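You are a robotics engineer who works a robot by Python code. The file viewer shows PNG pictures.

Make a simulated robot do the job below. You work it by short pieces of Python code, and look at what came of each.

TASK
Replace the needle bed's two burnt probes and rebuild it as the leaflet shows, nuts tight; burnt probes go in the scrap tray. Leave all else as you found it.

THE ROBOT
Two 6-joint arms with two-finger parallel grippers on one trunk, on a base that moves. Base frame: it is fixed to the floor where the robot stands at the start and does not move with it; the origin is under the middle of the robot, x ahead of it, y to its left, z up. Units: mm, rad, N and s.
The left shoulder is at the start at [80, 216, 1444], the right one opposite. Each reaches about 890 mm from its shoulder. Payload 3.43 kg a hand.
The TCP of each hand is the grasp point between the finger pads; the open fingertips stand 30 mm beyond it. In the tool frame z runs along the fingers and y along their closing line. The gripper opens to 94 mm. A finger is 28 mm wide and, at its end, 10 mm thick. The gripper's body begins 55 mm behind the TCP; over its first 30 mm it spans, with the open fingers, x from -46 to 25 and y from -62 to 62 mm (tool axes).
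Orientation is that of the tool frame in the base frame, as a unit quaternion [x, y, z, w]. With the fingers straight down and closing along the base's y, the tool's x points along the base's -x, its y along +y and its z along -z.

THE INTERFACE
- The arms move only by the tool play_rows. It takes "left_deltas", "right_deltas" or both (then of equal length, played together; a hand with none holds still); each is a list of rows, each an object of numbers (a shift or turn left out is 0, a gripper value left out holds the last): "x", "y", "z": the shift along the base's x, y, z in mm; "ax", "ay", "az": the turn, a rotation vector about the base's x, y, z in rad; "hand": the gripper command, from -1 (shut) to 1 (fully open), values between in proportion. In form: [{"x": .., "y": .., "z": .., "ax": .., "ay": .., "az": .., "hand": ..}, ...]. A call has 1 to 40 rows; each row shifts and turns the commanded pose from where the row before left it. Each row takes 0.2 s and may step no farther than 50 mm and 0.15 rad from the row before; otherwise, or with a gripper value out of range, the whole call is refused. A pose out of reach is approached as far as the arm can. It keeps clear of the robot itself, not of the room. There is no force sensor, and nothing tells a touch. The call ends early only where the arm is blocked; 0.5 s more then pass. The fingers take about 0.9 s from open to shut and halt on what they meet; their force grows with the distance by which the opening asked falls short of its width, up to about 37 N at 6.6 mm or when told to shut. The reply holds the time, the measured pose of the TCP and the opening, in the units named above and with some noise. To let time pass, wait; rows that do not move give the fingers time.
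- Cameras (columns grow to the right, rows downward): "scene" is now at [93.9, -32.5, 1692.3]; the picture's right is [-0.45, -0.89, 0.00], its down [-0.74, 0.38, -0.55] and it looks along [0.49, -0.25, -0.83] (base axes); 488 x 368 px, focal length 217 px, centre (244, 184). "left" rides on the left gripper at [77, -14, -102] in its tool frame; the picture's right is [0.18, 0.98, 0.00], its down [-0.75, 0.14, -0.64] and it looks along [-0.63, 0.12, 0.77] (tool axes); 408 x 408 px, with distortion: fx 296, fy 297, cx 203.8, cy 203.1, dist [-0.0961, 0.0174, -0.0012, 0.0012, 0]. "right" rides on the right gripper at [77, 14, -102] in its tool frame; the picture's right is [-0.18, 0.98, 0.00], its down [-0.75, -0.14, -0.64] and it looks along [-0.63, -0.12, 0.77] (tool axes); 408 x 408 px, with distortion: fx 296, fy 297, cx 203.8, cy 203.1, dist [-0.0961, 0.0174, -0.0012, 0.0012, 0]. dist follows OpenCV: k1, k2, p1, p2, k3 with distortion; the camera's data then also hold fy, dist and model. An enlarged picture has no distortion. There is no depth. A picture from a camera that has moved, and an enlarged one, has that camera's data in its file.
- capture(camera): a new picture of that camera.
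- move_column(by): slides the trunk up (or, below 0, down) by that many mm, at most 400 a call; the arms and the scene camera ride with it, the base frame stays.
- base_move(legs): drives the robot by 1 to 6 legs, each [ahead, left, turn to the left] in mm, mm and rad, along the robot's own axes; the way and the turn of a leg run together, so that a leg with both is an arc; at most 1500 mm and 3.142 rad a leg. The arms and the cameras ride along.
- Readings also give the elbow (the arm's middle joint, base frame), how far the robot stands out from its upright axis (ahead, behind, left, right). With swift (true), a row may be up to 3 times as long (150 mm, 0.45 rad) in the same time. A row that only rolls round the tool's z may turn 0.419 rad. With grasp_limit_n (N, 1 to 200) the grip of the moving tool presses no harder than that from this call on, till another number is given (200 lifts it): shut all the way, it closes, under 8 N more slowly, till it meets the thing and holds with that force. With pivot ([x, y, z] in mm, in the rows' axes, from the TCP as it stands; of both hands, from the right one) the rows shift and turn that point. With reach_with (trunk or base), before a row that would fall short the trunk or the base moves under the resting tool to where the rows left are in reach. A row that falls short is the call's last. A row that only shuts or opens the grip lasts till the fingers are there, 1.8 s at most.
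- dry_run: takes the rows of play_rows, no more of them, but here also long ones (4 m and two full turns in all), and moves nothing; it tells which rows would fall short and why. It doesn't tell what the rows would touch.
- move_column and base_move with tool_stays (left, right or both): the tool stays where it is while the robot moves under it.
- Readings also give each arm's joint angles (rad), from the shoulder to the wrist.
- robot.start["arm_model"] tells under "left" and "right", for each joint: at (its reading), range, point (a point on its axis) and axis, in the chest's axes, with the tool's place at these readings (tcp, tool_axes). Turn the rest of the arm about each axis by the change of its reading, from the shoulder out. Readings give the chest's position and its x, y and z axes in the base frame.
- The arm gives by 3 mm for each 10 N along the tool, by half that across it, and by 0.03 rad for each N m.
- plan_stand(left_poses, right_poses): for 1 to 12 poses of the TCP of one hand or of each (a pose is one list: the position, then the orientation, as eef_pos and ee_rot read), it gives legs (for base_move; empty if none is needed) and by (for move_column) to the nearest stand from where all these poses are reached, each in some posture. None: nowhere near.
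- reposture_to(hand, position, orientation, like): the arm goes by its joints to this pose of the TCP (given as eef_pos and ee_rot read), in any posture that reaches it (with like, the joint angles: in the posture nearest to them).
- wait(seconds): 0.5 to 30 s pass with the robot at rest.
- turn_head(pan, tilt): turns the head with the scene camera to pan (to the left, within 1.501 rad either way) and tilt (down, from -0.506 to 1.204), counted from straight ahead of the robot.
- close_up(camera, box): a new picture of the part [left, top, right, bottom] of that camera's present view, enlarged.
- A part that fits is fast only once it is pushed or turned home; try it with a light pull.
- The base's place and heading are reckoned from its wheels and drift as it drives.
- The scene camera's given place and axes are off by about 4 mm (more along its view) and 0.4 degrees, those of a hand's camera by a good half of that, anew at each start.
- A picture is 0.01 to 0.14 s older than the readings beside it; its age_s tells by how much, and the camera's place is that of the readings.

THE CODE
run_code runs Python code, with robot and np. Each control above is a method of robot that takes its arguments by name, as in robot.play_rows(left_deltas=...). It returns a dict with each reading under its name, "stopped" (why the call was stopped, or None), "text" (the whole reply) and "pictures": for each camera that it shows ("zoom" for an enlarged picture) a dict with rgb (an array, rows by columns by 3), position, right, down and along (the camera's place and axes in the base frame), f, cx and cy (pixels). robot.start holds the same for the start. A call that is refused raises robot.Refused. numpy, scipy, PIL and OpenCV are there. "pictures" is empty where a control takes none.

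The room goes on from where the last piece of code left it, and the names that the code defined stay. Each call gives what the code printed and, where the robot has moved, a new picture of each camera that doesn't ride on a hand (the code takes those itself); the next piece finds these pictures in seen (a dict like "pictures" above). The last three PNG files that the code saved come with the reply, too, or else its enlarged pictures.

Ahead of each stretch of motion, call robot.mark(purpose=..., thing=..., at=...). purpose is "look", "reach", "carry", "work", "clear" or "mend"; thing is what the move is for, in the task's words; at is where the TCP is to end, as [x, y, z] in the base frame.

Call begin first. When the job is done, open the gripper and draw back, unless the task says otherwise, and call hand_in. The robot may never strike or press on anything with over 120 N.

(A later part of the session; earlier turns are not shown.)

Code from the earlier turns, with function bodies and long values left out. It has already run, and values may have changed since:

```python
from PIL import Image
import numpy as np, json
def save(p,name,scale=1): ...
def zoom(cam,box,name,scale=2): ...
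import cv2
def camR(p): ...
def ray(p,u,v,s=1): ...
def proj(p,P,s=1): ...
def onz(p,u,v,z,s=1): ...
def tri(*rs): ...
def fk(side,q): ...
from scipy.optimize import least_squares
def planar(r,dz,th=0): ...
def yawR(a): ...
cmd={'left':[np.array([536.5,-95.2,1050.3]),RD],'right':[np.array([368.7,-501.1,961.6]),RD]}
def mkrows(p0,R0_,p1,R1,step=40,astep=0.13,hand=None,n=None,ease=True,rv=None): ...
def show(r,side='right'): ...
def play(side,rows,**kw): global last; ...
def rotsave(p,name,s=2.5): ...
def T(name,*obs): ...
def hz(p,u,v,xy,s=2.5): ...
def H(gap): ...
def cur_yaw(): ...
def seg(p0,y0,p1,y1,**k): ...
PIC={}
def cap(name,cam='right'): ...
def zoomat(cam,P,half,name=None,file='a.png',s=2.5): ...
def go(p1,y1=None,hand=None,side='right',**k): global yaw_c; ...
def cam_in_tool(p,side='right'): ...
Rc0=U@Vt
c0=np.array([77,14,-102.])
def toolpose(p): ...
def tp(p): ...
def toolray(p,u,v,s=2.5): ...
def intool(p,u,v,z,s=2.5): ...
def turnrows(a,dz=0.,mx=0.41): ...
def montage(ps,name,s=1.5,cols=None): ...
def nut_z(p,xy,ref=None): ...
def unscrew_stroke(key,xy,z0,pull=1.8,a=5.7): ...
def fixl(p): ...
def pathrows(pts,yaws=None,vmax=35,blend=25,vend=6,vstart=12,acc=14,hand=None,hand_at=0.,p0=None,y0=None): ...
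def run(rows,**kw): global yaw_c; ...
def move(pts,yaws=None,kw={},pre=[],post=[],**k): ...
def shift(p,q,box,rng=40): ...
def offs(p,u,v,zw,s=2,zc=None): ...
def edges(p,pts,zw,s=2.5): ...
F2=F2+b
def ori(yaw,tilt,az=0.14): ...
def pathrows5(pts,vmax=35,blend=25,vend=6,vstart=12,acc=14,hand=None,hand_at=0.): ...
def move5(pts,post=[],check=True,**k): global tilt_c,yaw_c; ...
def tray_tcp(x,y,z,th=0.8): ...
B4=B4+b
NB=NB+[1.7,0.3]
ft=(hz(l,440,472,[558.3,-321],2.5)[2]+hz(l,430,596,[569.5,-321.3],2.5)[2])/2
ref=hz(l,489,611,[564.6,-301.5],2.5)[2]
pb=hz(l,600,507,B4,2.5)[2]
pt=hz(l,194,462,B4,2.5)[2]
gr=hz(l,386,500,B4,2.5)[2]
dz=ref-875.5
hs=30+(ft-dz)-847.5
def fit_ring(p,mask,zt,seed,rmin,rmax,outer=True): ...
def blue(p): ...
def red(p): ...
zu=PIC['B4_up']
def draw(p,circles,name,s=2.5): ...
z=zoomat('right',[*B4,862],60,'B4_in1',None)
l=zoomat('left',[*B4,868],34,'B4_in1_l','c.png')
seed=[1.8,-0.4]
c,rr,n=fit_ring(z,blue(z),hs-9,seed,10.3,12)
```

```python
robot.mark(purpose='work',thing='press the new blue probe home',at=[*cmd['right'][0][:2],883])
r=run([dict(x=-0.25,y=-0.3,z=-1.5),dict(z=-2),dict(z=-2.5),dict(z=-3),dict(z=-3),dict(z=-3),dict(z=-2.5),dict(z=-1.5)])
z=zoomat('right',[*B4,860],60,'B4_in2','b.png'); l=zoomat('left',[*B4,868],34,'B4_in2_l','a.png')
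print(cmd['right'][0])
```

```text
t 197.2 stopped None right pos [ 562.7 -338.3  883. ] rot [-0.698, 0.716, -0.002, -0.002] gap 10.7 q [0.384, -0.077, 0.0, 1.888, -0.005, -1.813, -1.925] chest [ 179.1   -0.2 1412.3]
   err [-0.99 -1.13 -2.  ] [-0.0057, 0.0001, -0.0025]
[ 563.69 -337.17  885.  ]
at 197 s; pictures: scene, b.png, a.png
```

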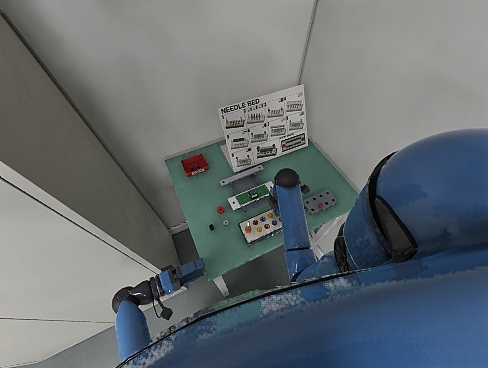

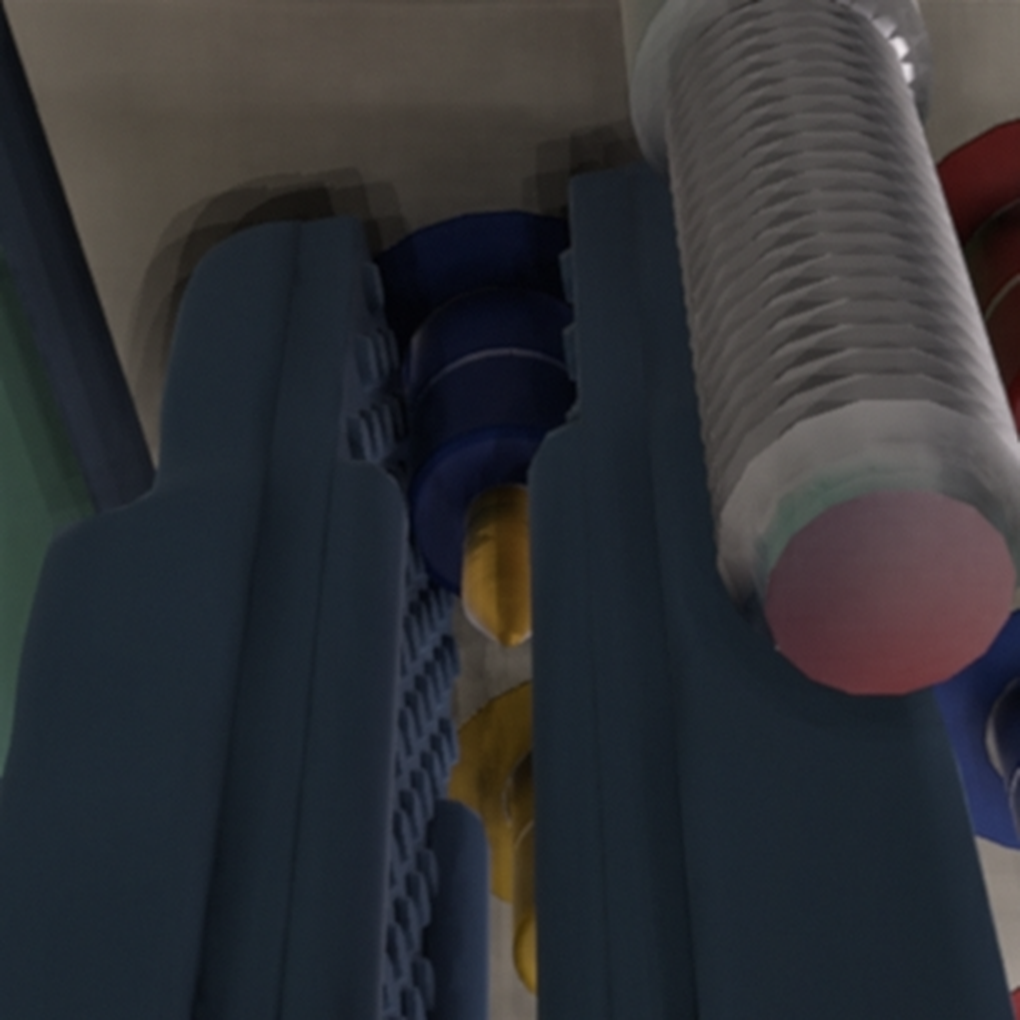

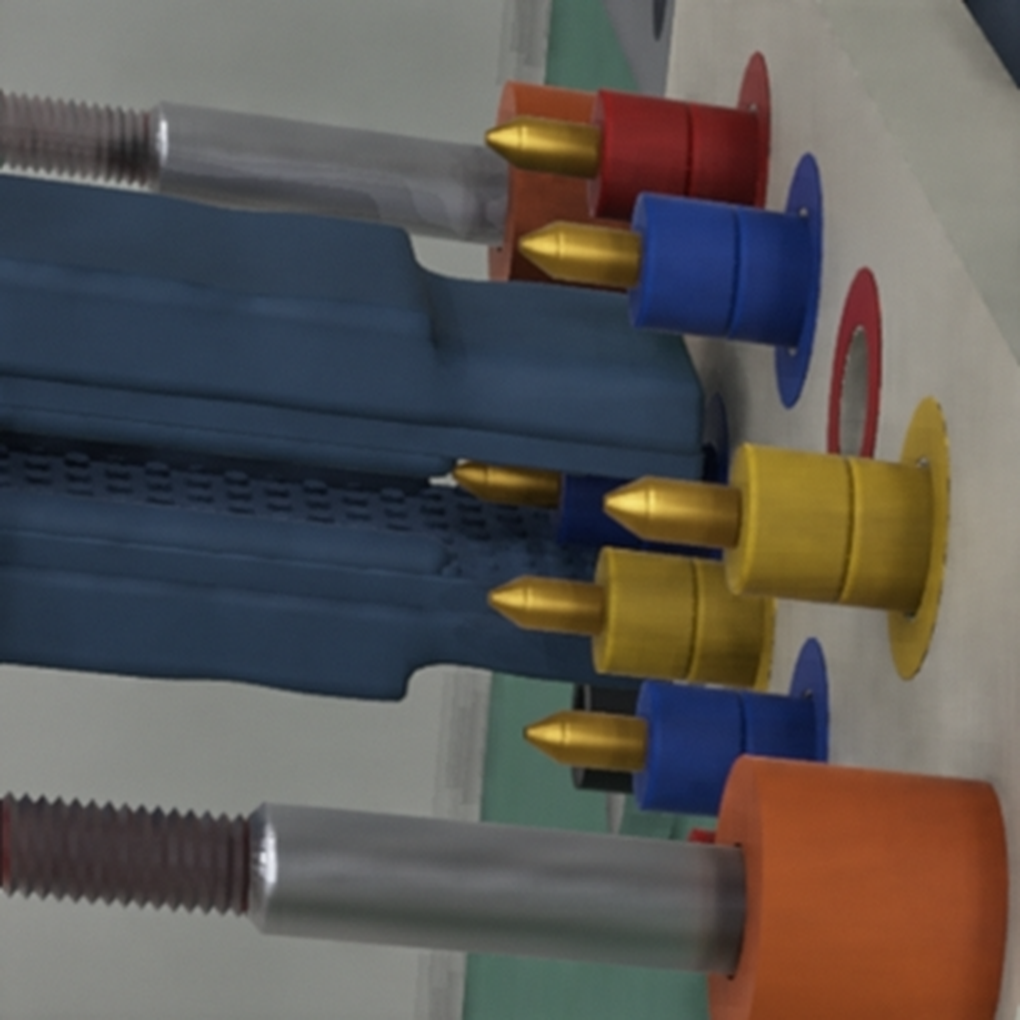

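```python
l0=l
def tipshift(a,b,box):
    t=shift(a,b,box,20); s_=shift(a,b,[190,228,240,254],20); ppm=a['f']/np.linalg.norm(np.array([*B4,870])-a['position']); return ((t-s_)/ppm)[:2],t[2],s_[2]
r=run([dict(z=-2),dict(z=-2),dict()])
l1=zoomat('left',[*B4,868],34,'B4_in3_l',None); print('press',tipshift(l0,l1,[178,183,230,204]))
r=run([dict(z=2.6),dict(z=2.6),dict()])
l2=zoomat('left',[*B4,868],34,'B4_in4_l',None); print('pull',tipshift(l0,l2,[178,183,230,204]))
montage([l1,l2],'a.png',2)
```

```text
t 198.0 stopped None right pos [ 563.  -336.9  883.4] rot [-0.698, 0.716, -0.003, -0.002] gap 10.7 q [0.384, -0.077, 0.0, 1.887, -0.003, -1.81, -1.925] chest [ 179.6    1.1 1412.1]
   err [-0.69  0.27  2.4 ] [-0.0071, -0.0013, -0.0025]
press (array([ 0.59, -0.09]), np.float64(0.9840649962425232), np.float64(0.9829037189483643))
t 198.7 stopped None right pos [ 563.5 -337.4  886.4] rot [-0.698, 0.716, -0.002, -0.002] gap 10.7 q [0.384, -0.077, 0.0, 1.895, -0.005, -1.82, -1.925] chest [ 179.8   -0.4 1413.2]
   err [-0.19 -0.23  0.2 ] [-0.0057, 0.0001, -0.0025]
pull (array([-2.12, -0.36]), np.float64(0.9749095439910889), np.float64(0.9845120310783386))
at 199 s; pictures: scene, a.png
```

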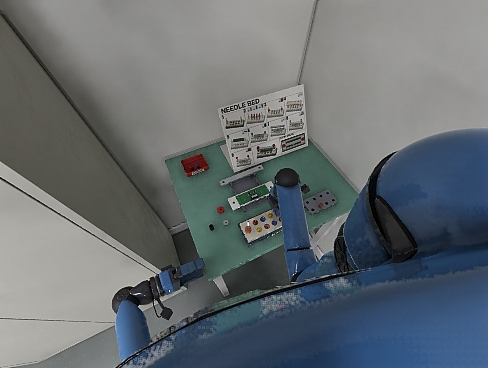

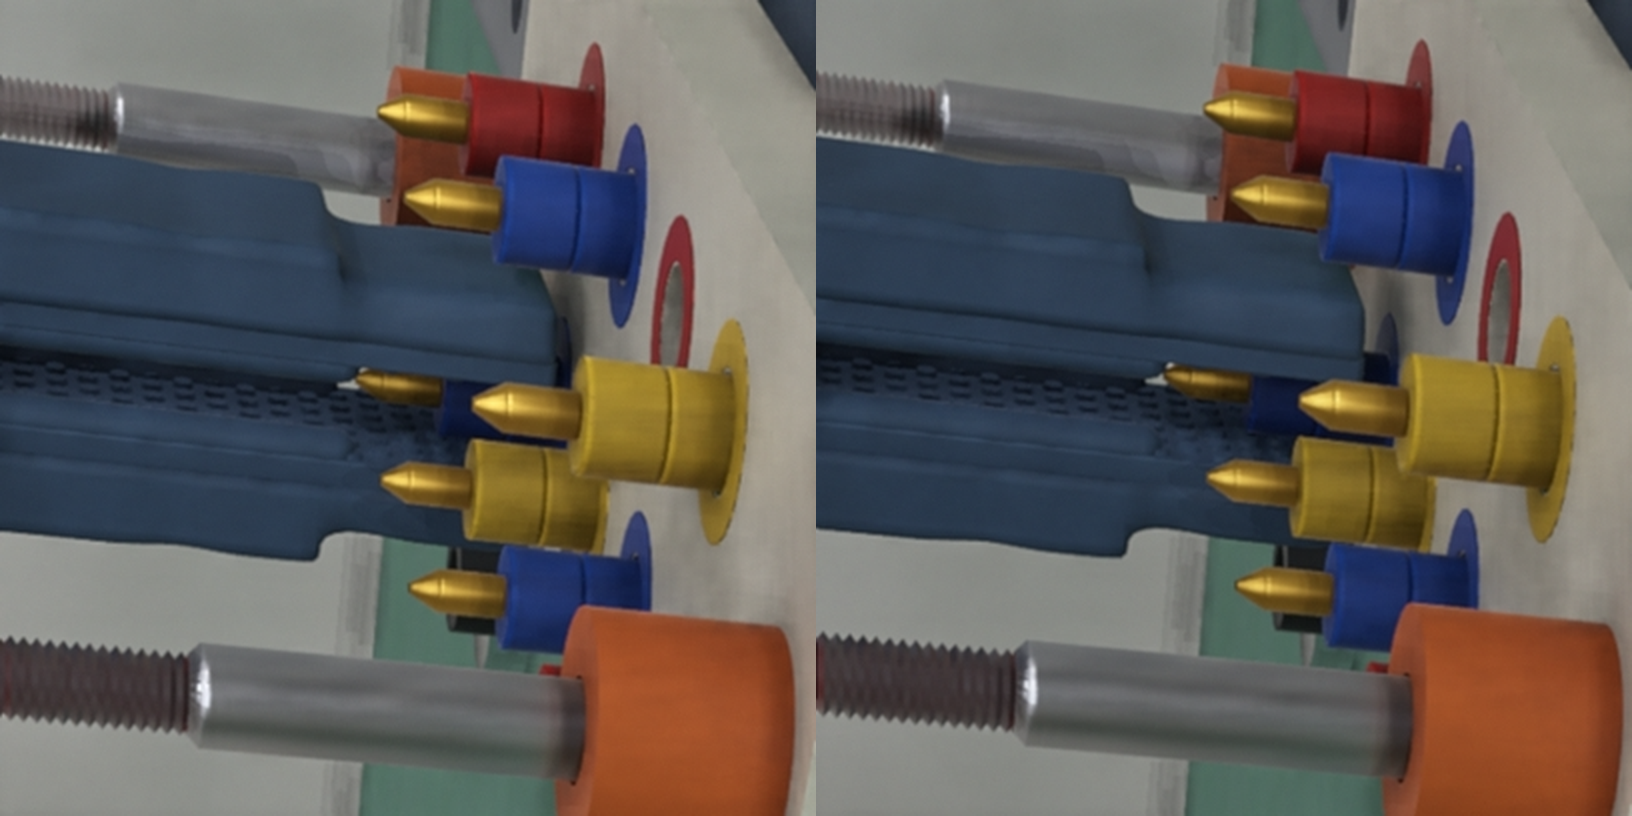

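```python
def warp_to(p,q):
    k=p['f']/q['f']; M=np.array([[k,0,p['cx']-k*q['cx']],[0,k,p['cy']-k*q['cy']]],np.float32)
    w=dict(p); w['rgb']=cv2.warpAffine(q['rgb'],M,p['rgb'].shape[1::-1],flags=cv2.INTER_CUBIC); return w
base=PIC['B4_in3_l']; outs=[]
for n in ('B4_b_l','B4_g_l','B4_in2_l','B4_in3_l'):
    q=PIC[n]; s_=shift(base,q,[205,282,260,308],25); w=warp_to(base,q)
    im=cv2.warpAffine(w['rgb'],np.float32([[1,0,-s_[0]],[0,1,-s_[1]]]),(408,408),flags=cv2.INTER_CUBIC)
    c=cv2.resize(im[170:262,160:250],None,fx=5,fy=5,interpolation=cv2.INTER_CUBIC)
    for x_ in (85,305): cv2.line(c,(x_,0),(x_,c.shape[0]),(0,255,0),1)
    outs.append(c); print(n,s_)
Image.fromarray(np.vstack([np.hstack(outs[:2]),np.hstack(outs[2:])])).save('a.png')
```

```text
B4_b_l [-0.95 -1.19  0.99]
B4_g_l [-0.66 -0.62  0.98]
B4_in2_l [-0.78 -0.55  0.98]
B4_in3_l [ 0.01 -0.02  1.  ]
at 199 s; pictures: a.png
```

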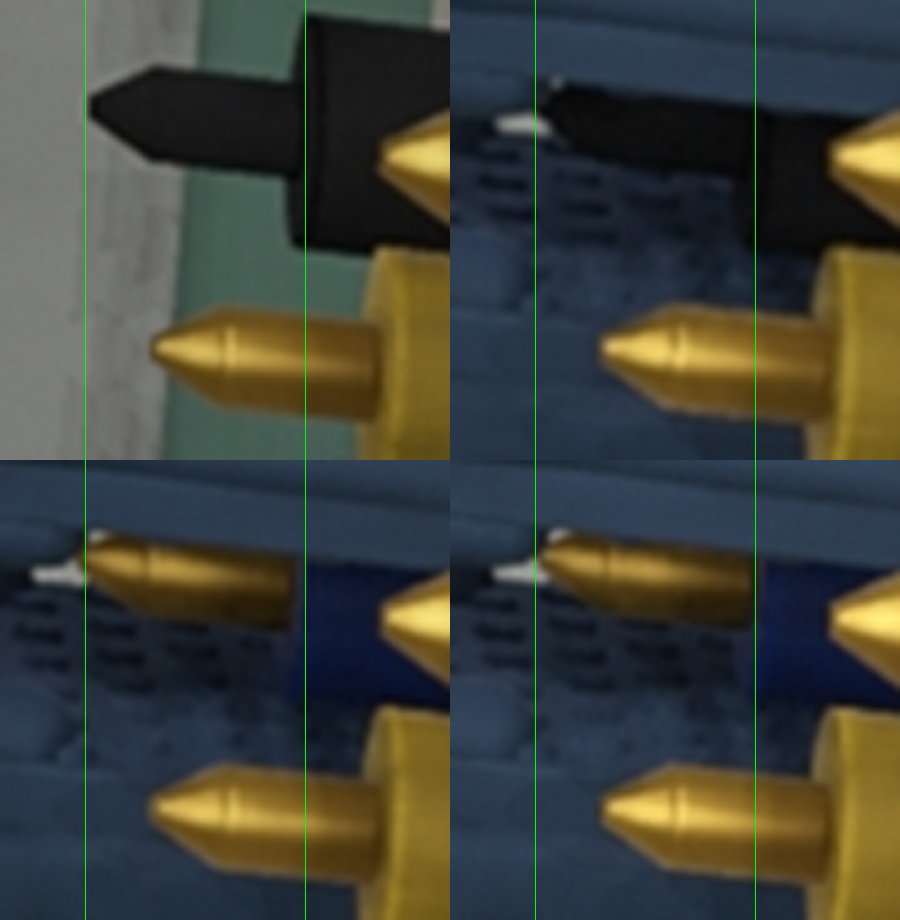

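```python
b0=PIC['B4_in2_l']; ppm=b0['f']/np.linalg.norm(np.array([*B4,870])-b0['position'])
for n in ('B4_b_l','B4_g_l','B4_up_l','B4_in0_l','B4_in1_l','B4_in3_l','B4_in4_l'):
    print(n,'cmd',PIC[n]['cmd'][0][2],'static',shift(b0,PIC[n],[205,282,260,308],25)/[ppm,ppm,1],'finger',shift(b0,PIC[n],[150,150,200,180],160)/[ppm,ppm,1])
```

```text
B4_b_l cmd 920.0 static [-0.14 -0.2   0.98] finger [-41.77 -13.14   0.95]
B4_g_l cmd 883.72797533437 static [ 0.04 -0.02  0.99] finger [1.   0.55 0.96]
B4_up_l cmd 913.0 static [-0.01  0.02  0.99] finger [-33.9   -4.21   0.94]
B4_in0_l cmd 913.0 static [-0.08 -0.24  0.99] finger [-32.17  -3.33   0.95]
B4_in1_l cmd 904.0 static [-0.03  0.04  0.99] finger [-23.28  -2.37   0.96]
B4_in3_l cmd 881.0 static [0.26 0.16 0.98] finger [0.59 0.03 0.98]
B4_in4_l cmd 886.2 static [-0.12 -0.2   0.98] finger [-2.11 -0.59  0.97]
at 199 s; pictures: none, as the robot has not moved
```

```python
robot.mark(purpose='work',thing='press the new blue probe home',at=[*cmd['right'][0][:2],878])
r=run([dict(z=3),dict(z=6),dict(z=6),dict(z=2.8),dict()])
z=zoomat('right',[*B4,862],60,'B4_in5',None); c,rr,n=fit_ring(z,blue(z),hs-8.2,[1.8,-0.2],10.3,12); print(c,rr,n)
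q=c-np.array([1.55,-0.3]); b=(cmd['right'][1].as_matrix()@np.r_[q,0])[:2]; print(b)
if np.linalg.norm(b)<1.5:
    r=run([dict(x=float(b[0]),y=float(b[1]),z=-1.5),dict(z=-2.5),dict(z=-3),dict(z=-4),dict(z=-4),dict(z=-3),dict(z=-3),dict(z=-3),dict(z=-3),dict()])
    l1=zoomat('left',[*B4,868],34,'B4_in6_l',None); print(cmd['right'][0],'press',tipshift(l0,l1,[178,183,230,204]))
    r=run([dict(z=3.5),dict(z=2.5),dict(z=1.0),dict()])
    l2=zoomat('left',[*B4,868],34,'B4_in7_l',None); print(cmd['right'][0],'neutral',tipshift(l0,l2,[178,183,230,204]))
    montage([l1,l2],'a.png',2)
```

```text
t 199.8 stopped None right pos [ 563.8 -338.2  903. ] rot [-0.698, 0.716, -0.003, -0.003] gap 10.7 q [0.382, -0.068, 0.0, 1.943, -0.005, -1.874, -1.925] chest [ 179.8   -0.3 1413.3]
   err [ 0.11 -1.03 -1.  ] [-0.0085, 0.0001, -0.0025]
[1.16 0.09] 11.06047126018538 144
[-0.38  0.4 ]
t 201.9 stopped None right pos [ 563.4 -336.   883.9] rot [-0.698, 0.716, -0.002, -0.002] gap 10.7 q [0.382, -0.075, 0.0, 1.883, -0.007, -1.805, -1.923] chest [ 176.2    1.2 1412.4]
   err [0.09 0.77 6.9 ] [-0.0057, 0.0001, -0.0025]
[ 563.31 -336.77  877.  ] press (array([0.88, 0.17]), np.float64(0.9844621419906616), np.float64(0.9891100525856018))
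t 202.8 stopped None right pos [ 563.5 -336.4  884.1] rot [-0.698, 0.716, -0.001, -0.002] gap 10.7 q [0.386, -0.077, 0.0, 1.888, -0.003, -1.812, -1.927] chest [ 179.3    0.3 1412.1]
   err [0.19 0.37 0.1 ] [-0.0042, 0.0015, -0.0025]
[ 563.31 -336.77  884.  ] neutral (array([0.5 , 0.16]), np.float64(0.9825020432472229), np.float64(0.9841204285621643))
at 203 s; pictures: scene, a.png
```

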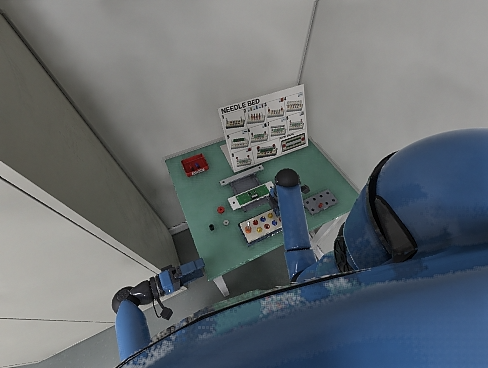

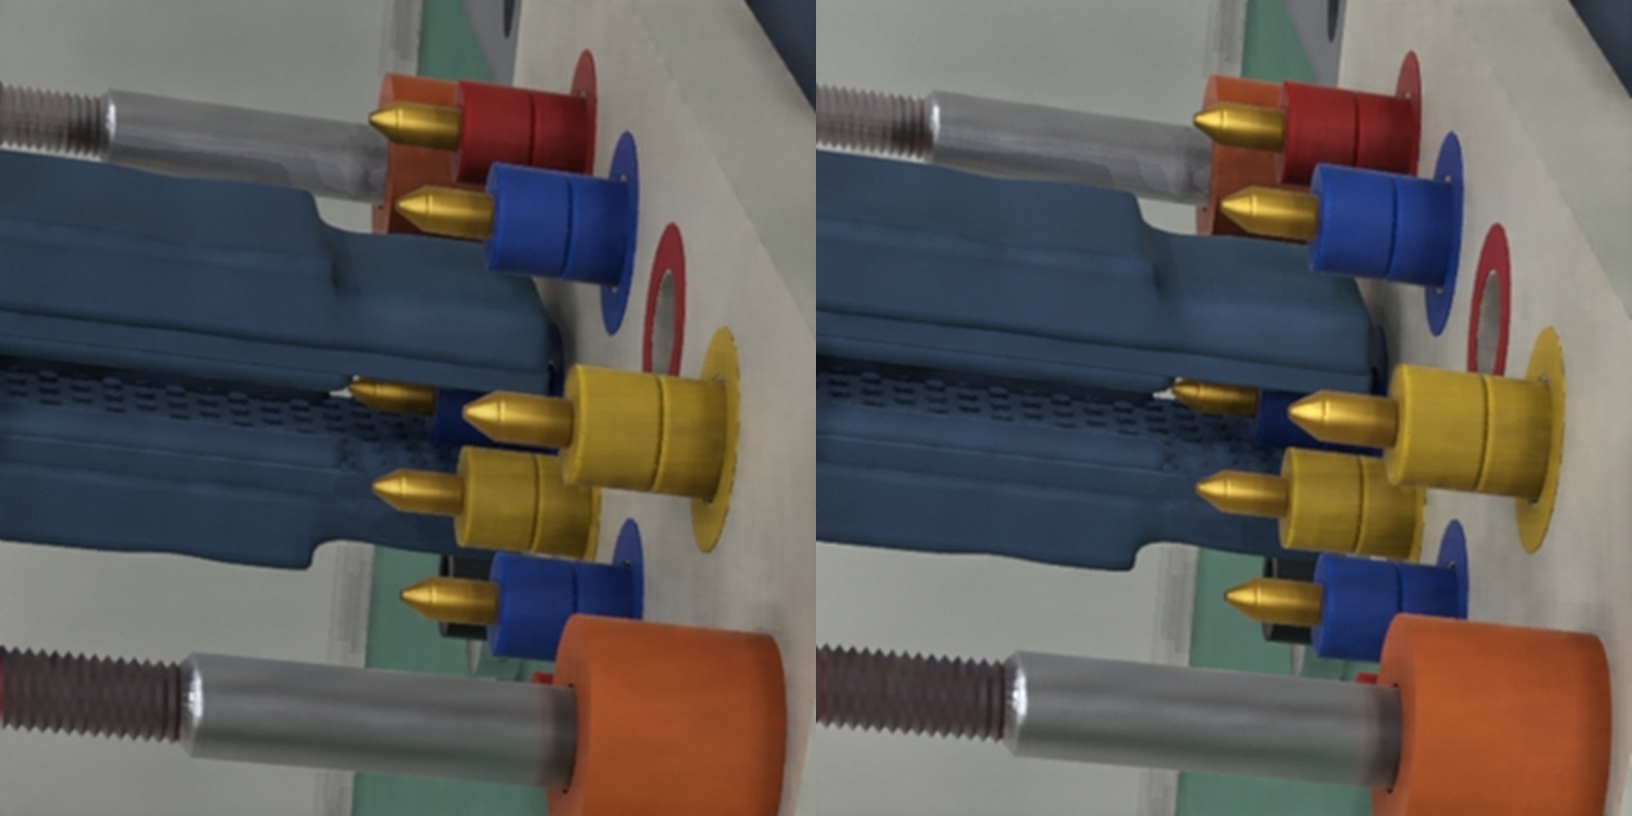

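```python
for i in range(2):
    r=run([dict(z=0.6),dict()])
    l2=zoomat('left',[*B4,868],34,None,None); t=tipshift(l0,l2,[178,183,230,204]); print(cmd['right'][0][2],t)
    if t[0][0]<0.05: break
save(l2,'a.png',1.5)
```

```text
t 203.3 stopped None right pos [ 563.  -337.   883.3] rot [-0.698, 0.716, -0.001, -0.002] gap 10.7 q [0.384, -0.077, 0.0, 1.89, -0.005, -1.813, -1.925] chest [ 179.2   -0.1 1412.2]
   err [-0.31 -0.23 -1.3 ] [-0.0042, 0.0015, -0.0025]
884.6 (array([-0.03, -0.17]), np.float64(0.9865301251411438), np.float64(0.9879622459411621))
at 203 s; pictures: scene, a.png
```

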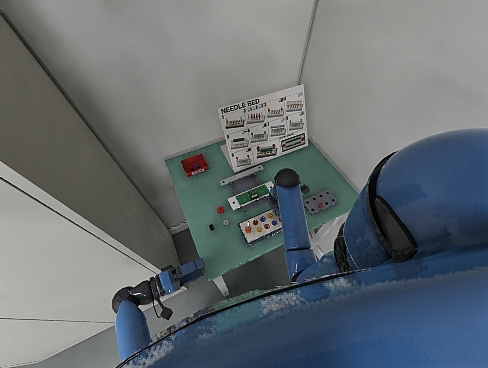

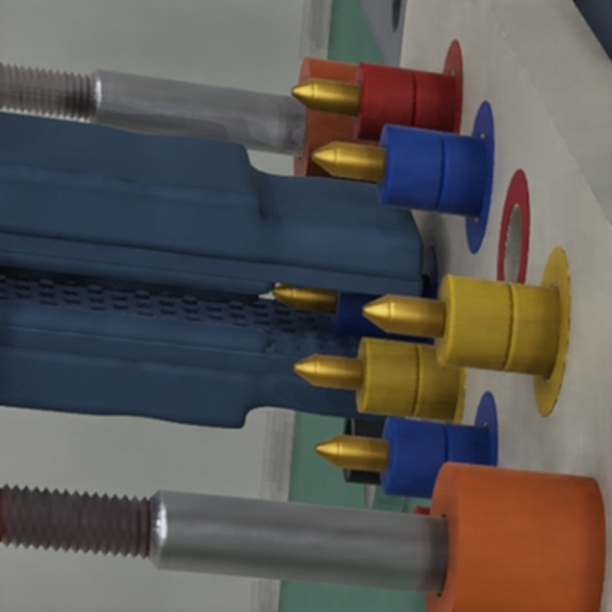

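```python
r=run([dict(z=-1.5),dict(z=-1.0),dict(),dict(hand=H(23))])
l1=zoomat('left',[*B4,868],34,'B4_done_l',None); print('released',tipshift(l0,l1,[178,183,230,204]))
NR=np.array([512.4,-520.8]); p=cmd['right'][0][:2].copy()
robot.mark(purpose='reach',thing='new red probe',at=[*NR,870.6])
r=move([[*p,938],[492,-335,940],[490,-440,938],[*NR,930],[*NR,907]],blend=[20,25,30,12],vmax=30,vstart=8,vend=5)
z=zoomat('right',[*NR,848],70,'NR_a',None); l=zoomat('left',[*NR,855],34,'NR_a_l',None)
montage([l,z],'b.png',2); l2=zoomat('left',[547,-290,862],40,'probes_l1','a.png',2)
```

```text
t 204.6 stopped None right pos [ 563.6 -337.7  880.8] rot [-0.698, 0.716, -0.002, -0.002] gap 22.7 q [0.382, -0.077, 0.0, 1.881, -0.005, -1.805, -1.923] chest [ 180.2   -0.1 1412.7]
   err [ 0.29 -0.93 -1.3 ] [-0.0057, 0.0001, -0.0025]
released (array([ 3.16, -0.21]), np.float64(0.576076090335846), np.float64(0.9845774173736572))
t 207.7 stopped None right pos [ 511.9 -521.3  905.7] rot [-0.698, 0.716, 0.001, 0.0] gap 22.7 q [0.887, 0.122, 0.0, 1.733, 0.0, -1.855, -2.428] chest [ 179.8    0.2 1412.8]
   err [-0.5 -0.5 -1.3] [0.0014, 0.0014, -0.0025]
at 208 s; pictures: scene, b.png, a.png
```

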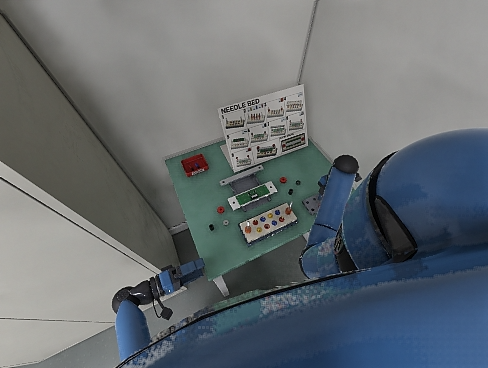

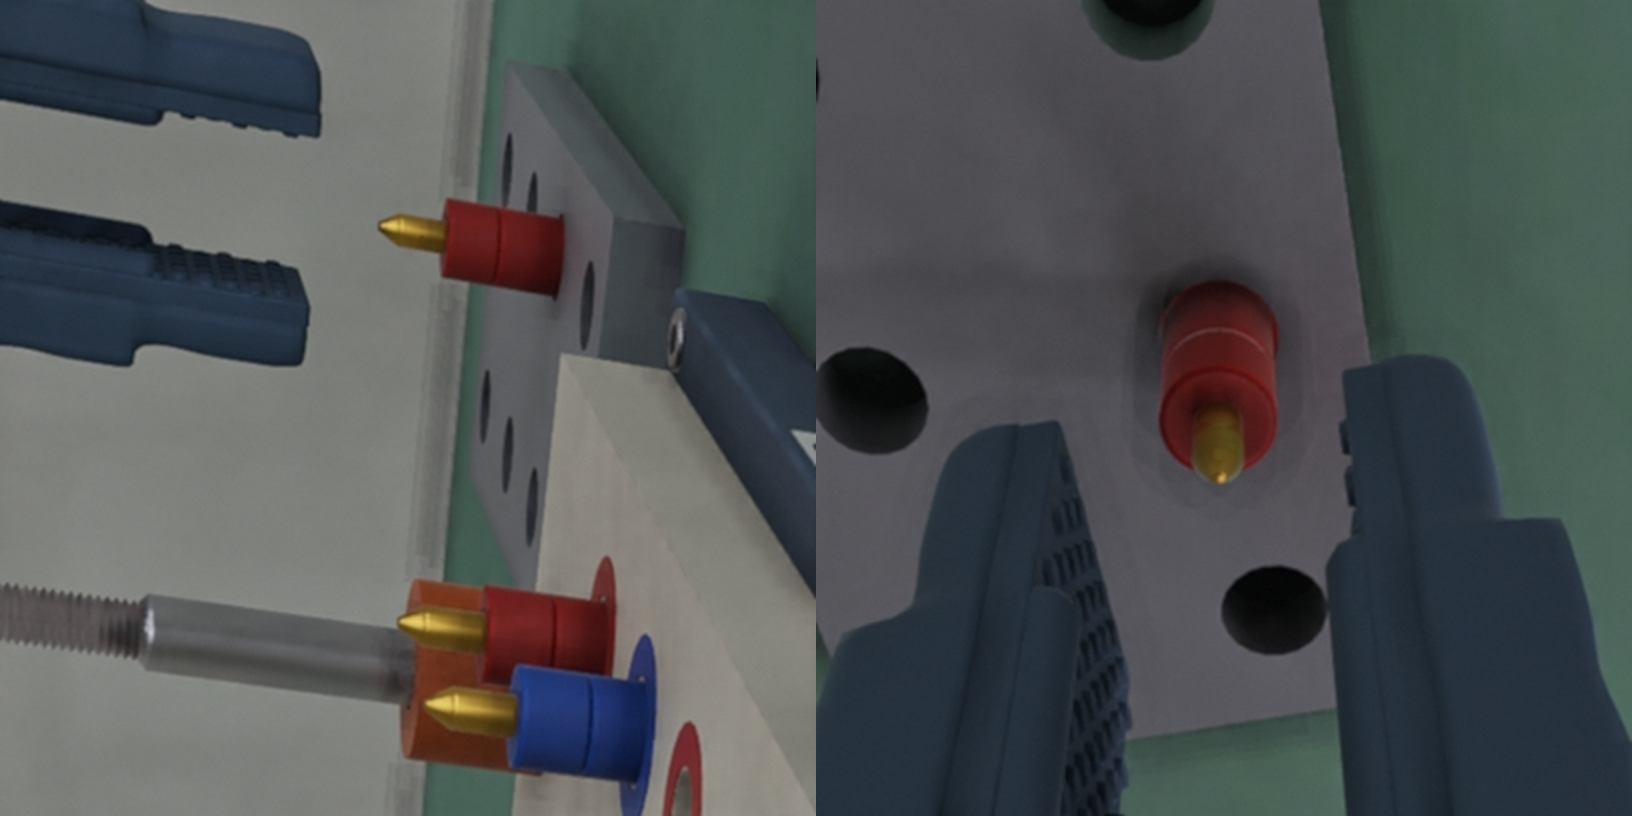

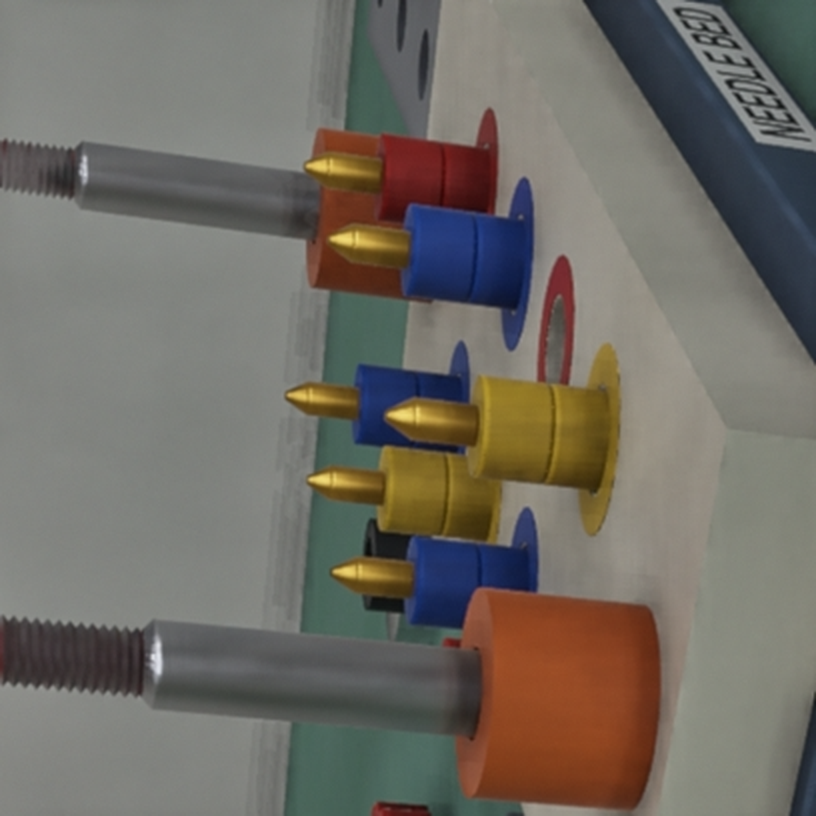

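```python
ft=(hz(l,320,134,[501,-506.6],2)[2]+hz(l,309,310,[524,-507],2)[2])/2; tip=hz(l,378,227,NR,2)[2]; print(ft,tip)
zoff=907-(ft-(tip-861.1)); zc=907-(zoff-32.3); print(zoff)
o=[offs(z,405,480,861.1,zc=zc),offs(z,402,422,849.4,zc=zc)]; print(o)
b=(o[0][1]+o[1][1])/2; NR=NR+b
r=move([[*NR,897],[*NR,836.8+zoff]],blend=4,vmax=14,vstart=8,vend=3,post=[dict(),dict(hand=-1)])
z1=zoomat('right',[*NR,848],70,'NR_g',None)
robot.mark(purpose='carry',thing='new red probe to its socket',at=[*F2,885])
r=move([[*NR,932],[488,-440,942],[490,-310,942],[*F2,940],[*F2,911]],blend=[22,30,25,12],vmax=28,vstart=3,acc=6,vend=5)
z=zoomat('right',[*F2,866],70,'F2_in0','a.png'); l=zoomat('left',[*F2,868],34,'F2_in0_l','b.png')
```

```text
872.8671110236069 860.5805974424862
33.61348641887935
[(array([-0.92, -0.84]), array([0.86, 0.9 ])), (array([-0.64, -1.14]), array([1.15, 0.61]))]
t 209.5 stopped None right pos [ 512.4 -519.4  869.4] rot [-0.698, 0.716, 0.001, 0.0] gap 10.5 q [0.883, 0.11, 0.0, 1.635, 0.0, -1.747, -2.424] chest [ 179.8    0.1 1412.8]
   err [-1.01  0.64 -1.01] [0.0014, 0.0014, -0.0025]
t 213.4 stopped None right pos [ 530.5 -268.3  909.2] rot [-0.698, 0.716, 0.001, 0.0] gap 10.5 q [0.199, -0.206, 0.0, 2.094, 0.002, -1.892, -1.738] chest [ 179.8    0.2 1412.8]
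   err [-0.89 -0.91 -1.8 ] [0.0014, 0.0014, -0.0025]
at 213 s; pictures: scene, a.png, b.png
```

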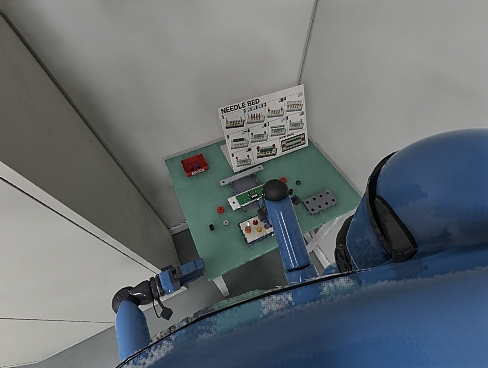

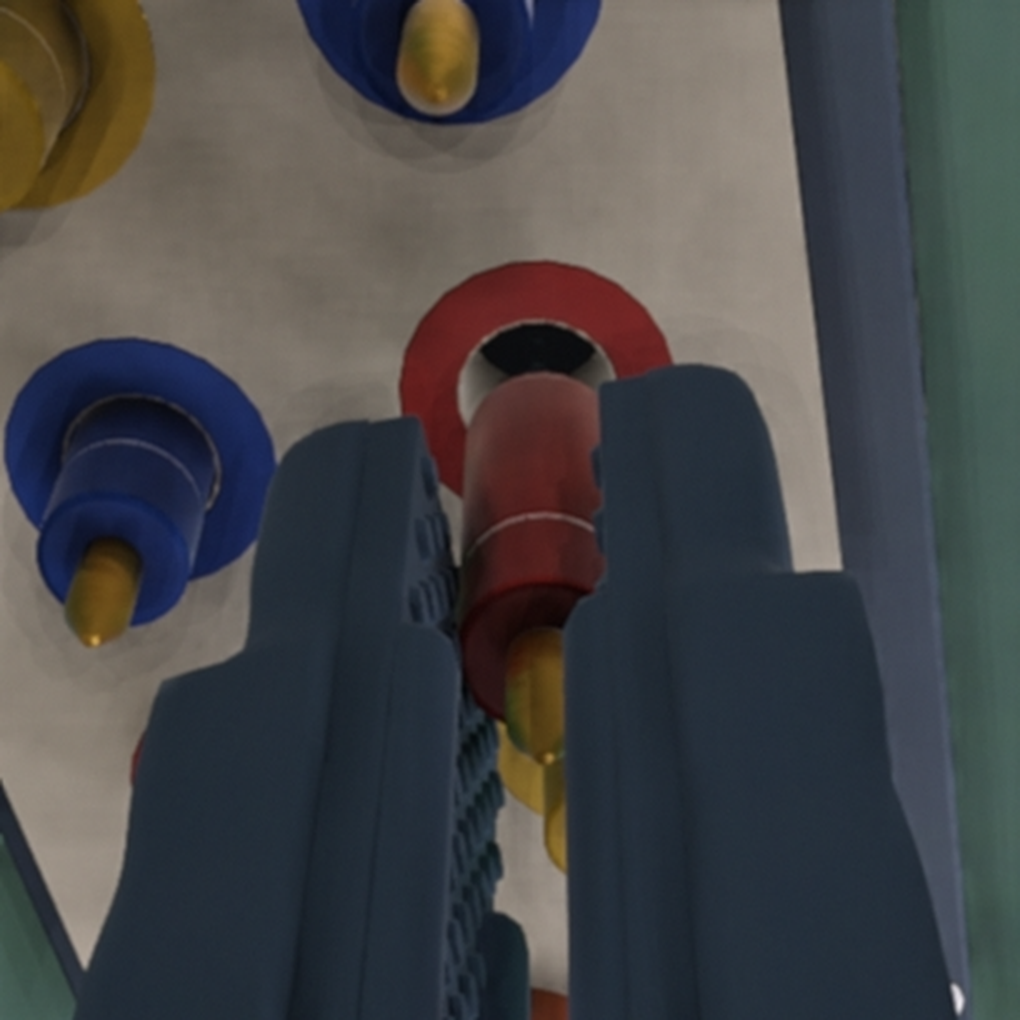

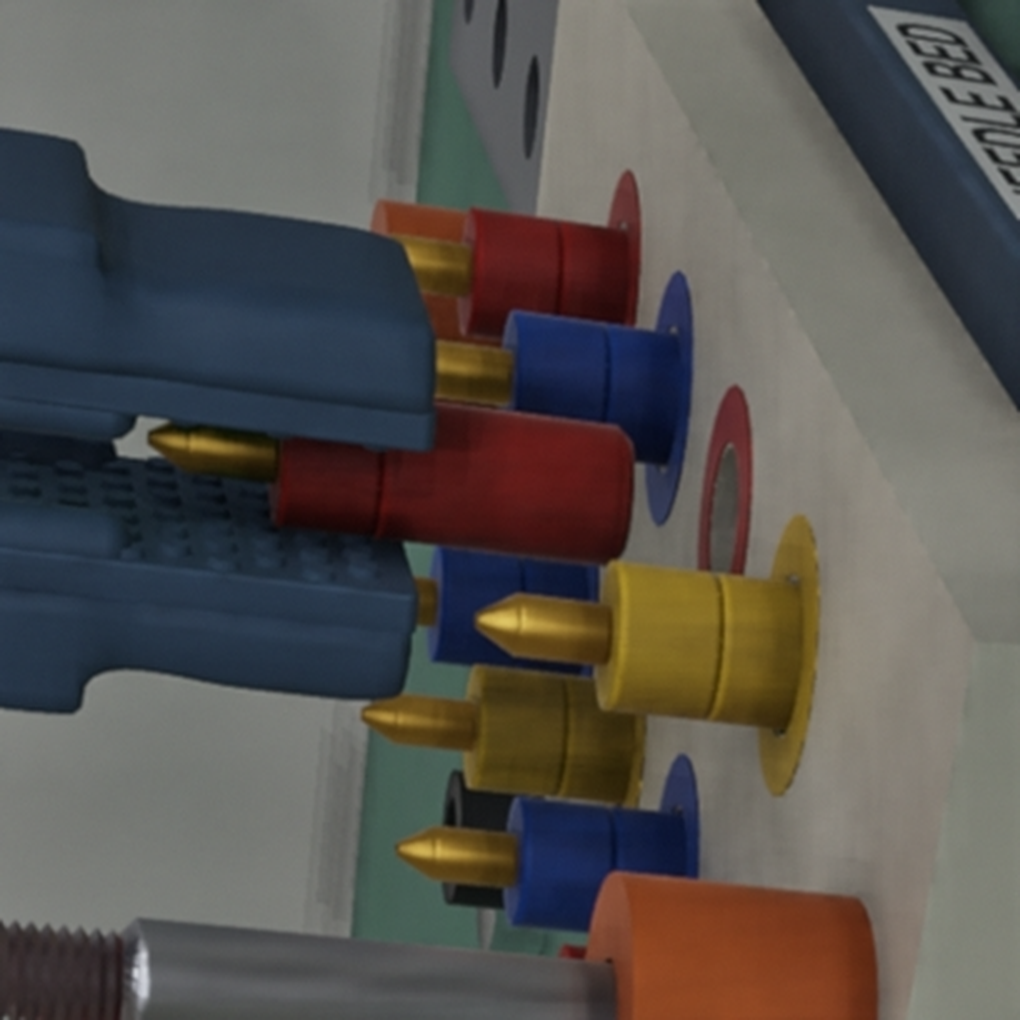

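```python
ft=(hz(l,433,448,[525.8,-253.2],2.5)[2]+hz(l,416,601,[536.8,-253.5],2.5)[2])/2
ref=hz(l,474,622,[532,-233.4],2.5)[2]; pb=hz(l,624,492,F2,2.5)[2]; pt=hz(l,148,439,F2,2.5)[2]; gr=hz(l,373,478,F2,2.5)[2]
print('fingertips',ft,'F1 tip',ref,'probe bottom',pb,'probe tip',pt,'groove',gr,'ring',hz(l,724,505,F2,2.5)[2])
dz=ref-875.5; hs=30+(ft-dz)-847.5; print('socket at tool z',hs)
c,rr,n=fit_ring(z,red(z),hs,intool(z,538,395,hs)[:2],10.3,12); print(c,rr,n)
e1=intool(z,541,373,30+ft-pb-1); e2=intool(z,542,515,30+ft-gr); print(e1,e2)
pf=np.array([e1[0]-5.92,-0.3]); print('foot',pf)
draw(z,[(*c,hs,rr,(255,255,0)),(*c,hs,6.3,(255,255,0)),(*pf,30+ft-pb-1,6,(0,255,0)),(e2[0]-5.92,-0.3,30+ft-gr,6,(0,255,0))],'a.png')
b=(cmd['right'][1].as_matrix()@np.r_[c-pf,0])[:2]; print(b,'down',pt-dz-875.5)
```

```text
fingertips 878.1088822641357 F1 tip 876.0537076243735 probe bottom 857.7912390031605 probe tip 901.5457262818326 groove 881.1430948848715 ring 848.2230983817344
socket at tool z 60.055174639762186
[ 1.66 -0.81] 11.0823528836371 163
[ 8.34  0.76 49.32] [ 8.34  0.88 26.97]
foot [ 2.42 -0.3 ]
[0.52 0.75] down 25.492018657459084
at 213 s; pictures: a.png
```

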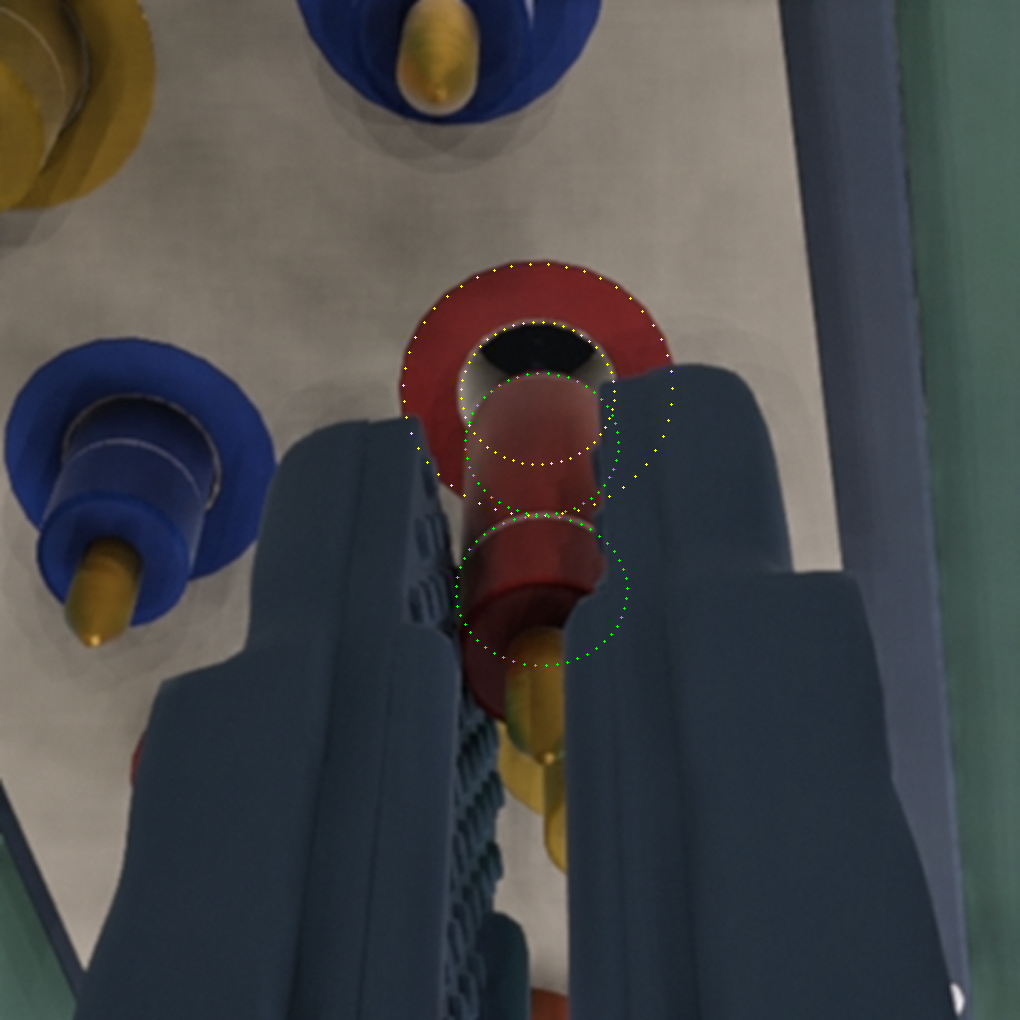

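```python
robot.mark(purpose='work',thing='press the new red probe home',at=[*(F2+[0.7,0.6]),882])
r=run([dict(x=0.7,y=0.6,z=-3),dict(z=-3.5),dict(z=-2.5),dict(z=-2.5),dict(z=-3),dict(z=-4),dict(z=-4),dict(z=-3),dict()])
l=zoomat('left',[*F2,868],34,'F2_in1_l',None); z=zoomat('right',[*F2,862],60,'F2_in1',None)
print(cmd['right'][0]); montage([l,z],'a.png',2)
```

```text
t 215.3 stopped None right pos [ 531.1 -266.5  884.9] rot [-0.698, 0.716, 0.001, 0.0] gap 10.5 q [0.194, -0.215, 0.0, 2.025, 0.0, -1.812, -1.733] chest [ 179.7    0.3 1412.8]
   err [-0.99  0.29 -0.6 ] [0.0014, 0.0014, -0.0025]
[ 532.09 -266.79  885.5 ]
at 215 s; pictures: scene, a.png
```

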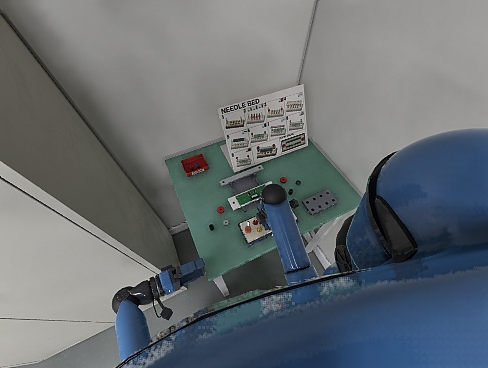

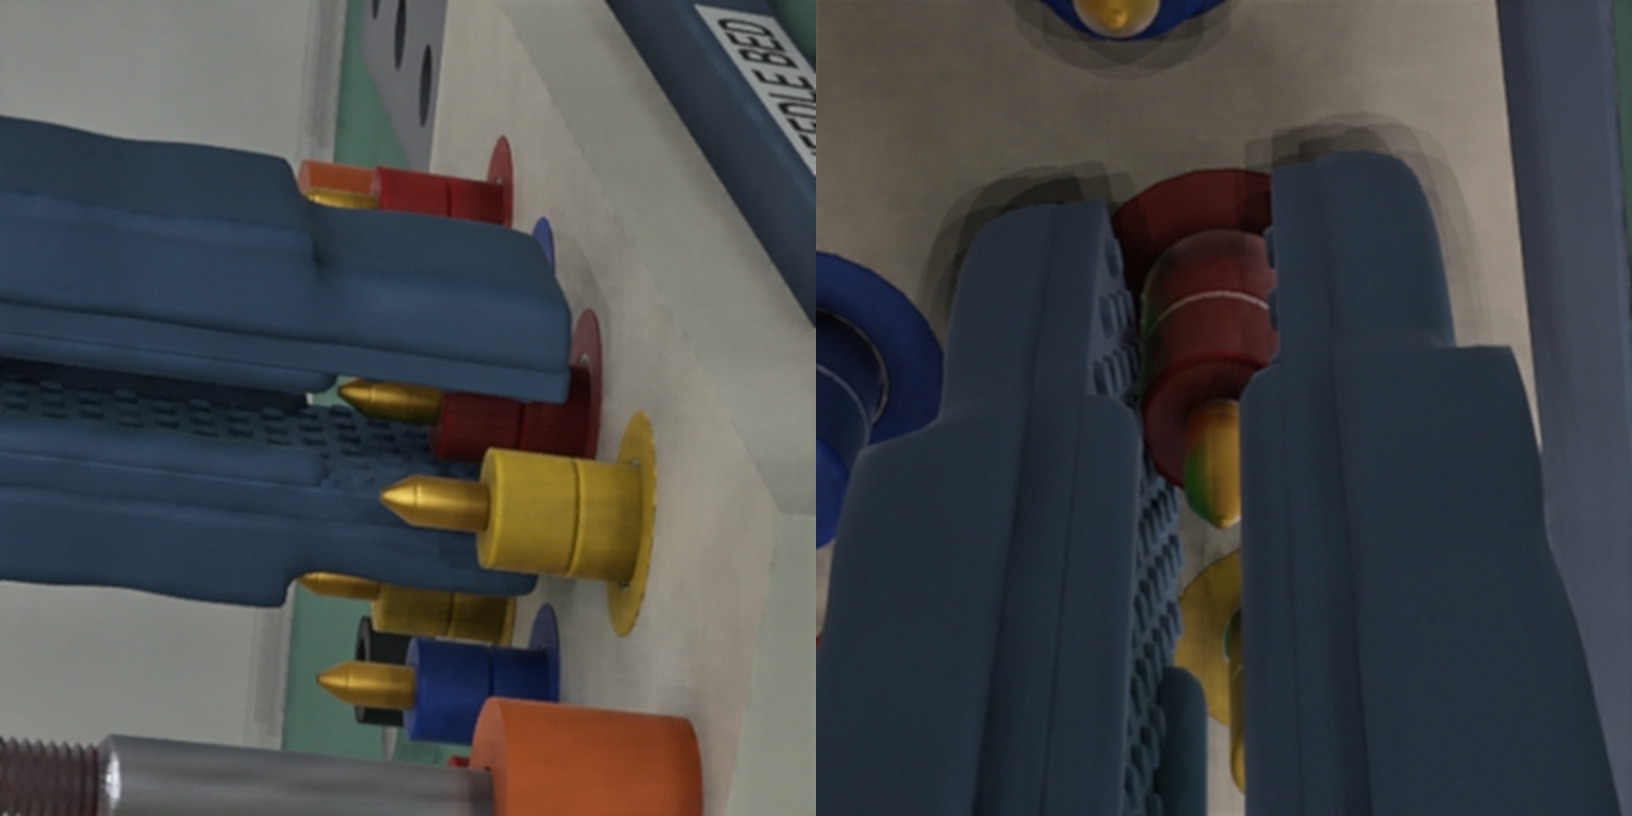

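```python
r=run([dict(z=-2.2),dict(z=-2.2),dict()])
l1=zoomat('left',[*F2,868],34,'F2_in2_l',None)
robot.mark(purpose='clear',thing='new red probe',at=[*cmd['right'][0][:2],968])
r=run([dict(z=2.2),dict(hand=H(23))]); p=cmd['right'][0][:2].copy()
r=move([[*p,920]],vmax=16,vstart=6,vend=12)
l2=zoomat('left',[*F2,868],40,'probes_l2',None); z=zoomat('right',[*F2,865],90,'F2_done',None)
montage([PIC['F2_b_l'],l2],'a.png',2); montage([l1,z],'b.png',2)
```

```text
t 216.0 stopped None right pos [ 531.6 -266.8  883.6] rot [-0.698, 0.716, 0.0, 0.0] gap 10.5 q [0.194, -0.215, 0.0, 2.021, 0.0, -1.806, -1.733] chest [ 177.9    1.  1411.5]
   err [-0.49 -0.01  2.5 ] [-0.0, 0.0, -0.0025]
t 216.9 stopped None right pos [ 531.6 -267.   882.9] rot [-0.698, 0.716, 0.0, 0.0] gap 22.8 q [0.192, -0.216, 0.0, 2.019, 0.0, -1.805, -1.733] chest [ 179.4   -0.5 1411.7]
   err [-0.49 -0.21 -0.4 ] [-0.0, 0.0, -0.0025]
t 217.9 stopped None right pos [ 531.9 -266.8  919.7] rot [-0.698, 0.716, 0.0, 0.0] gap 22.8 q [0.188, -0.195, 0.0, 2.119, 0.0, -1.922, -1.73] chest [ 179.4   -0.5 1411.8]
   err [-0.19 -0.01 -0.3 ] [-0.0, 0.0, -0.0025]
at 218 s; pictures: scene, a.png, b.png
```

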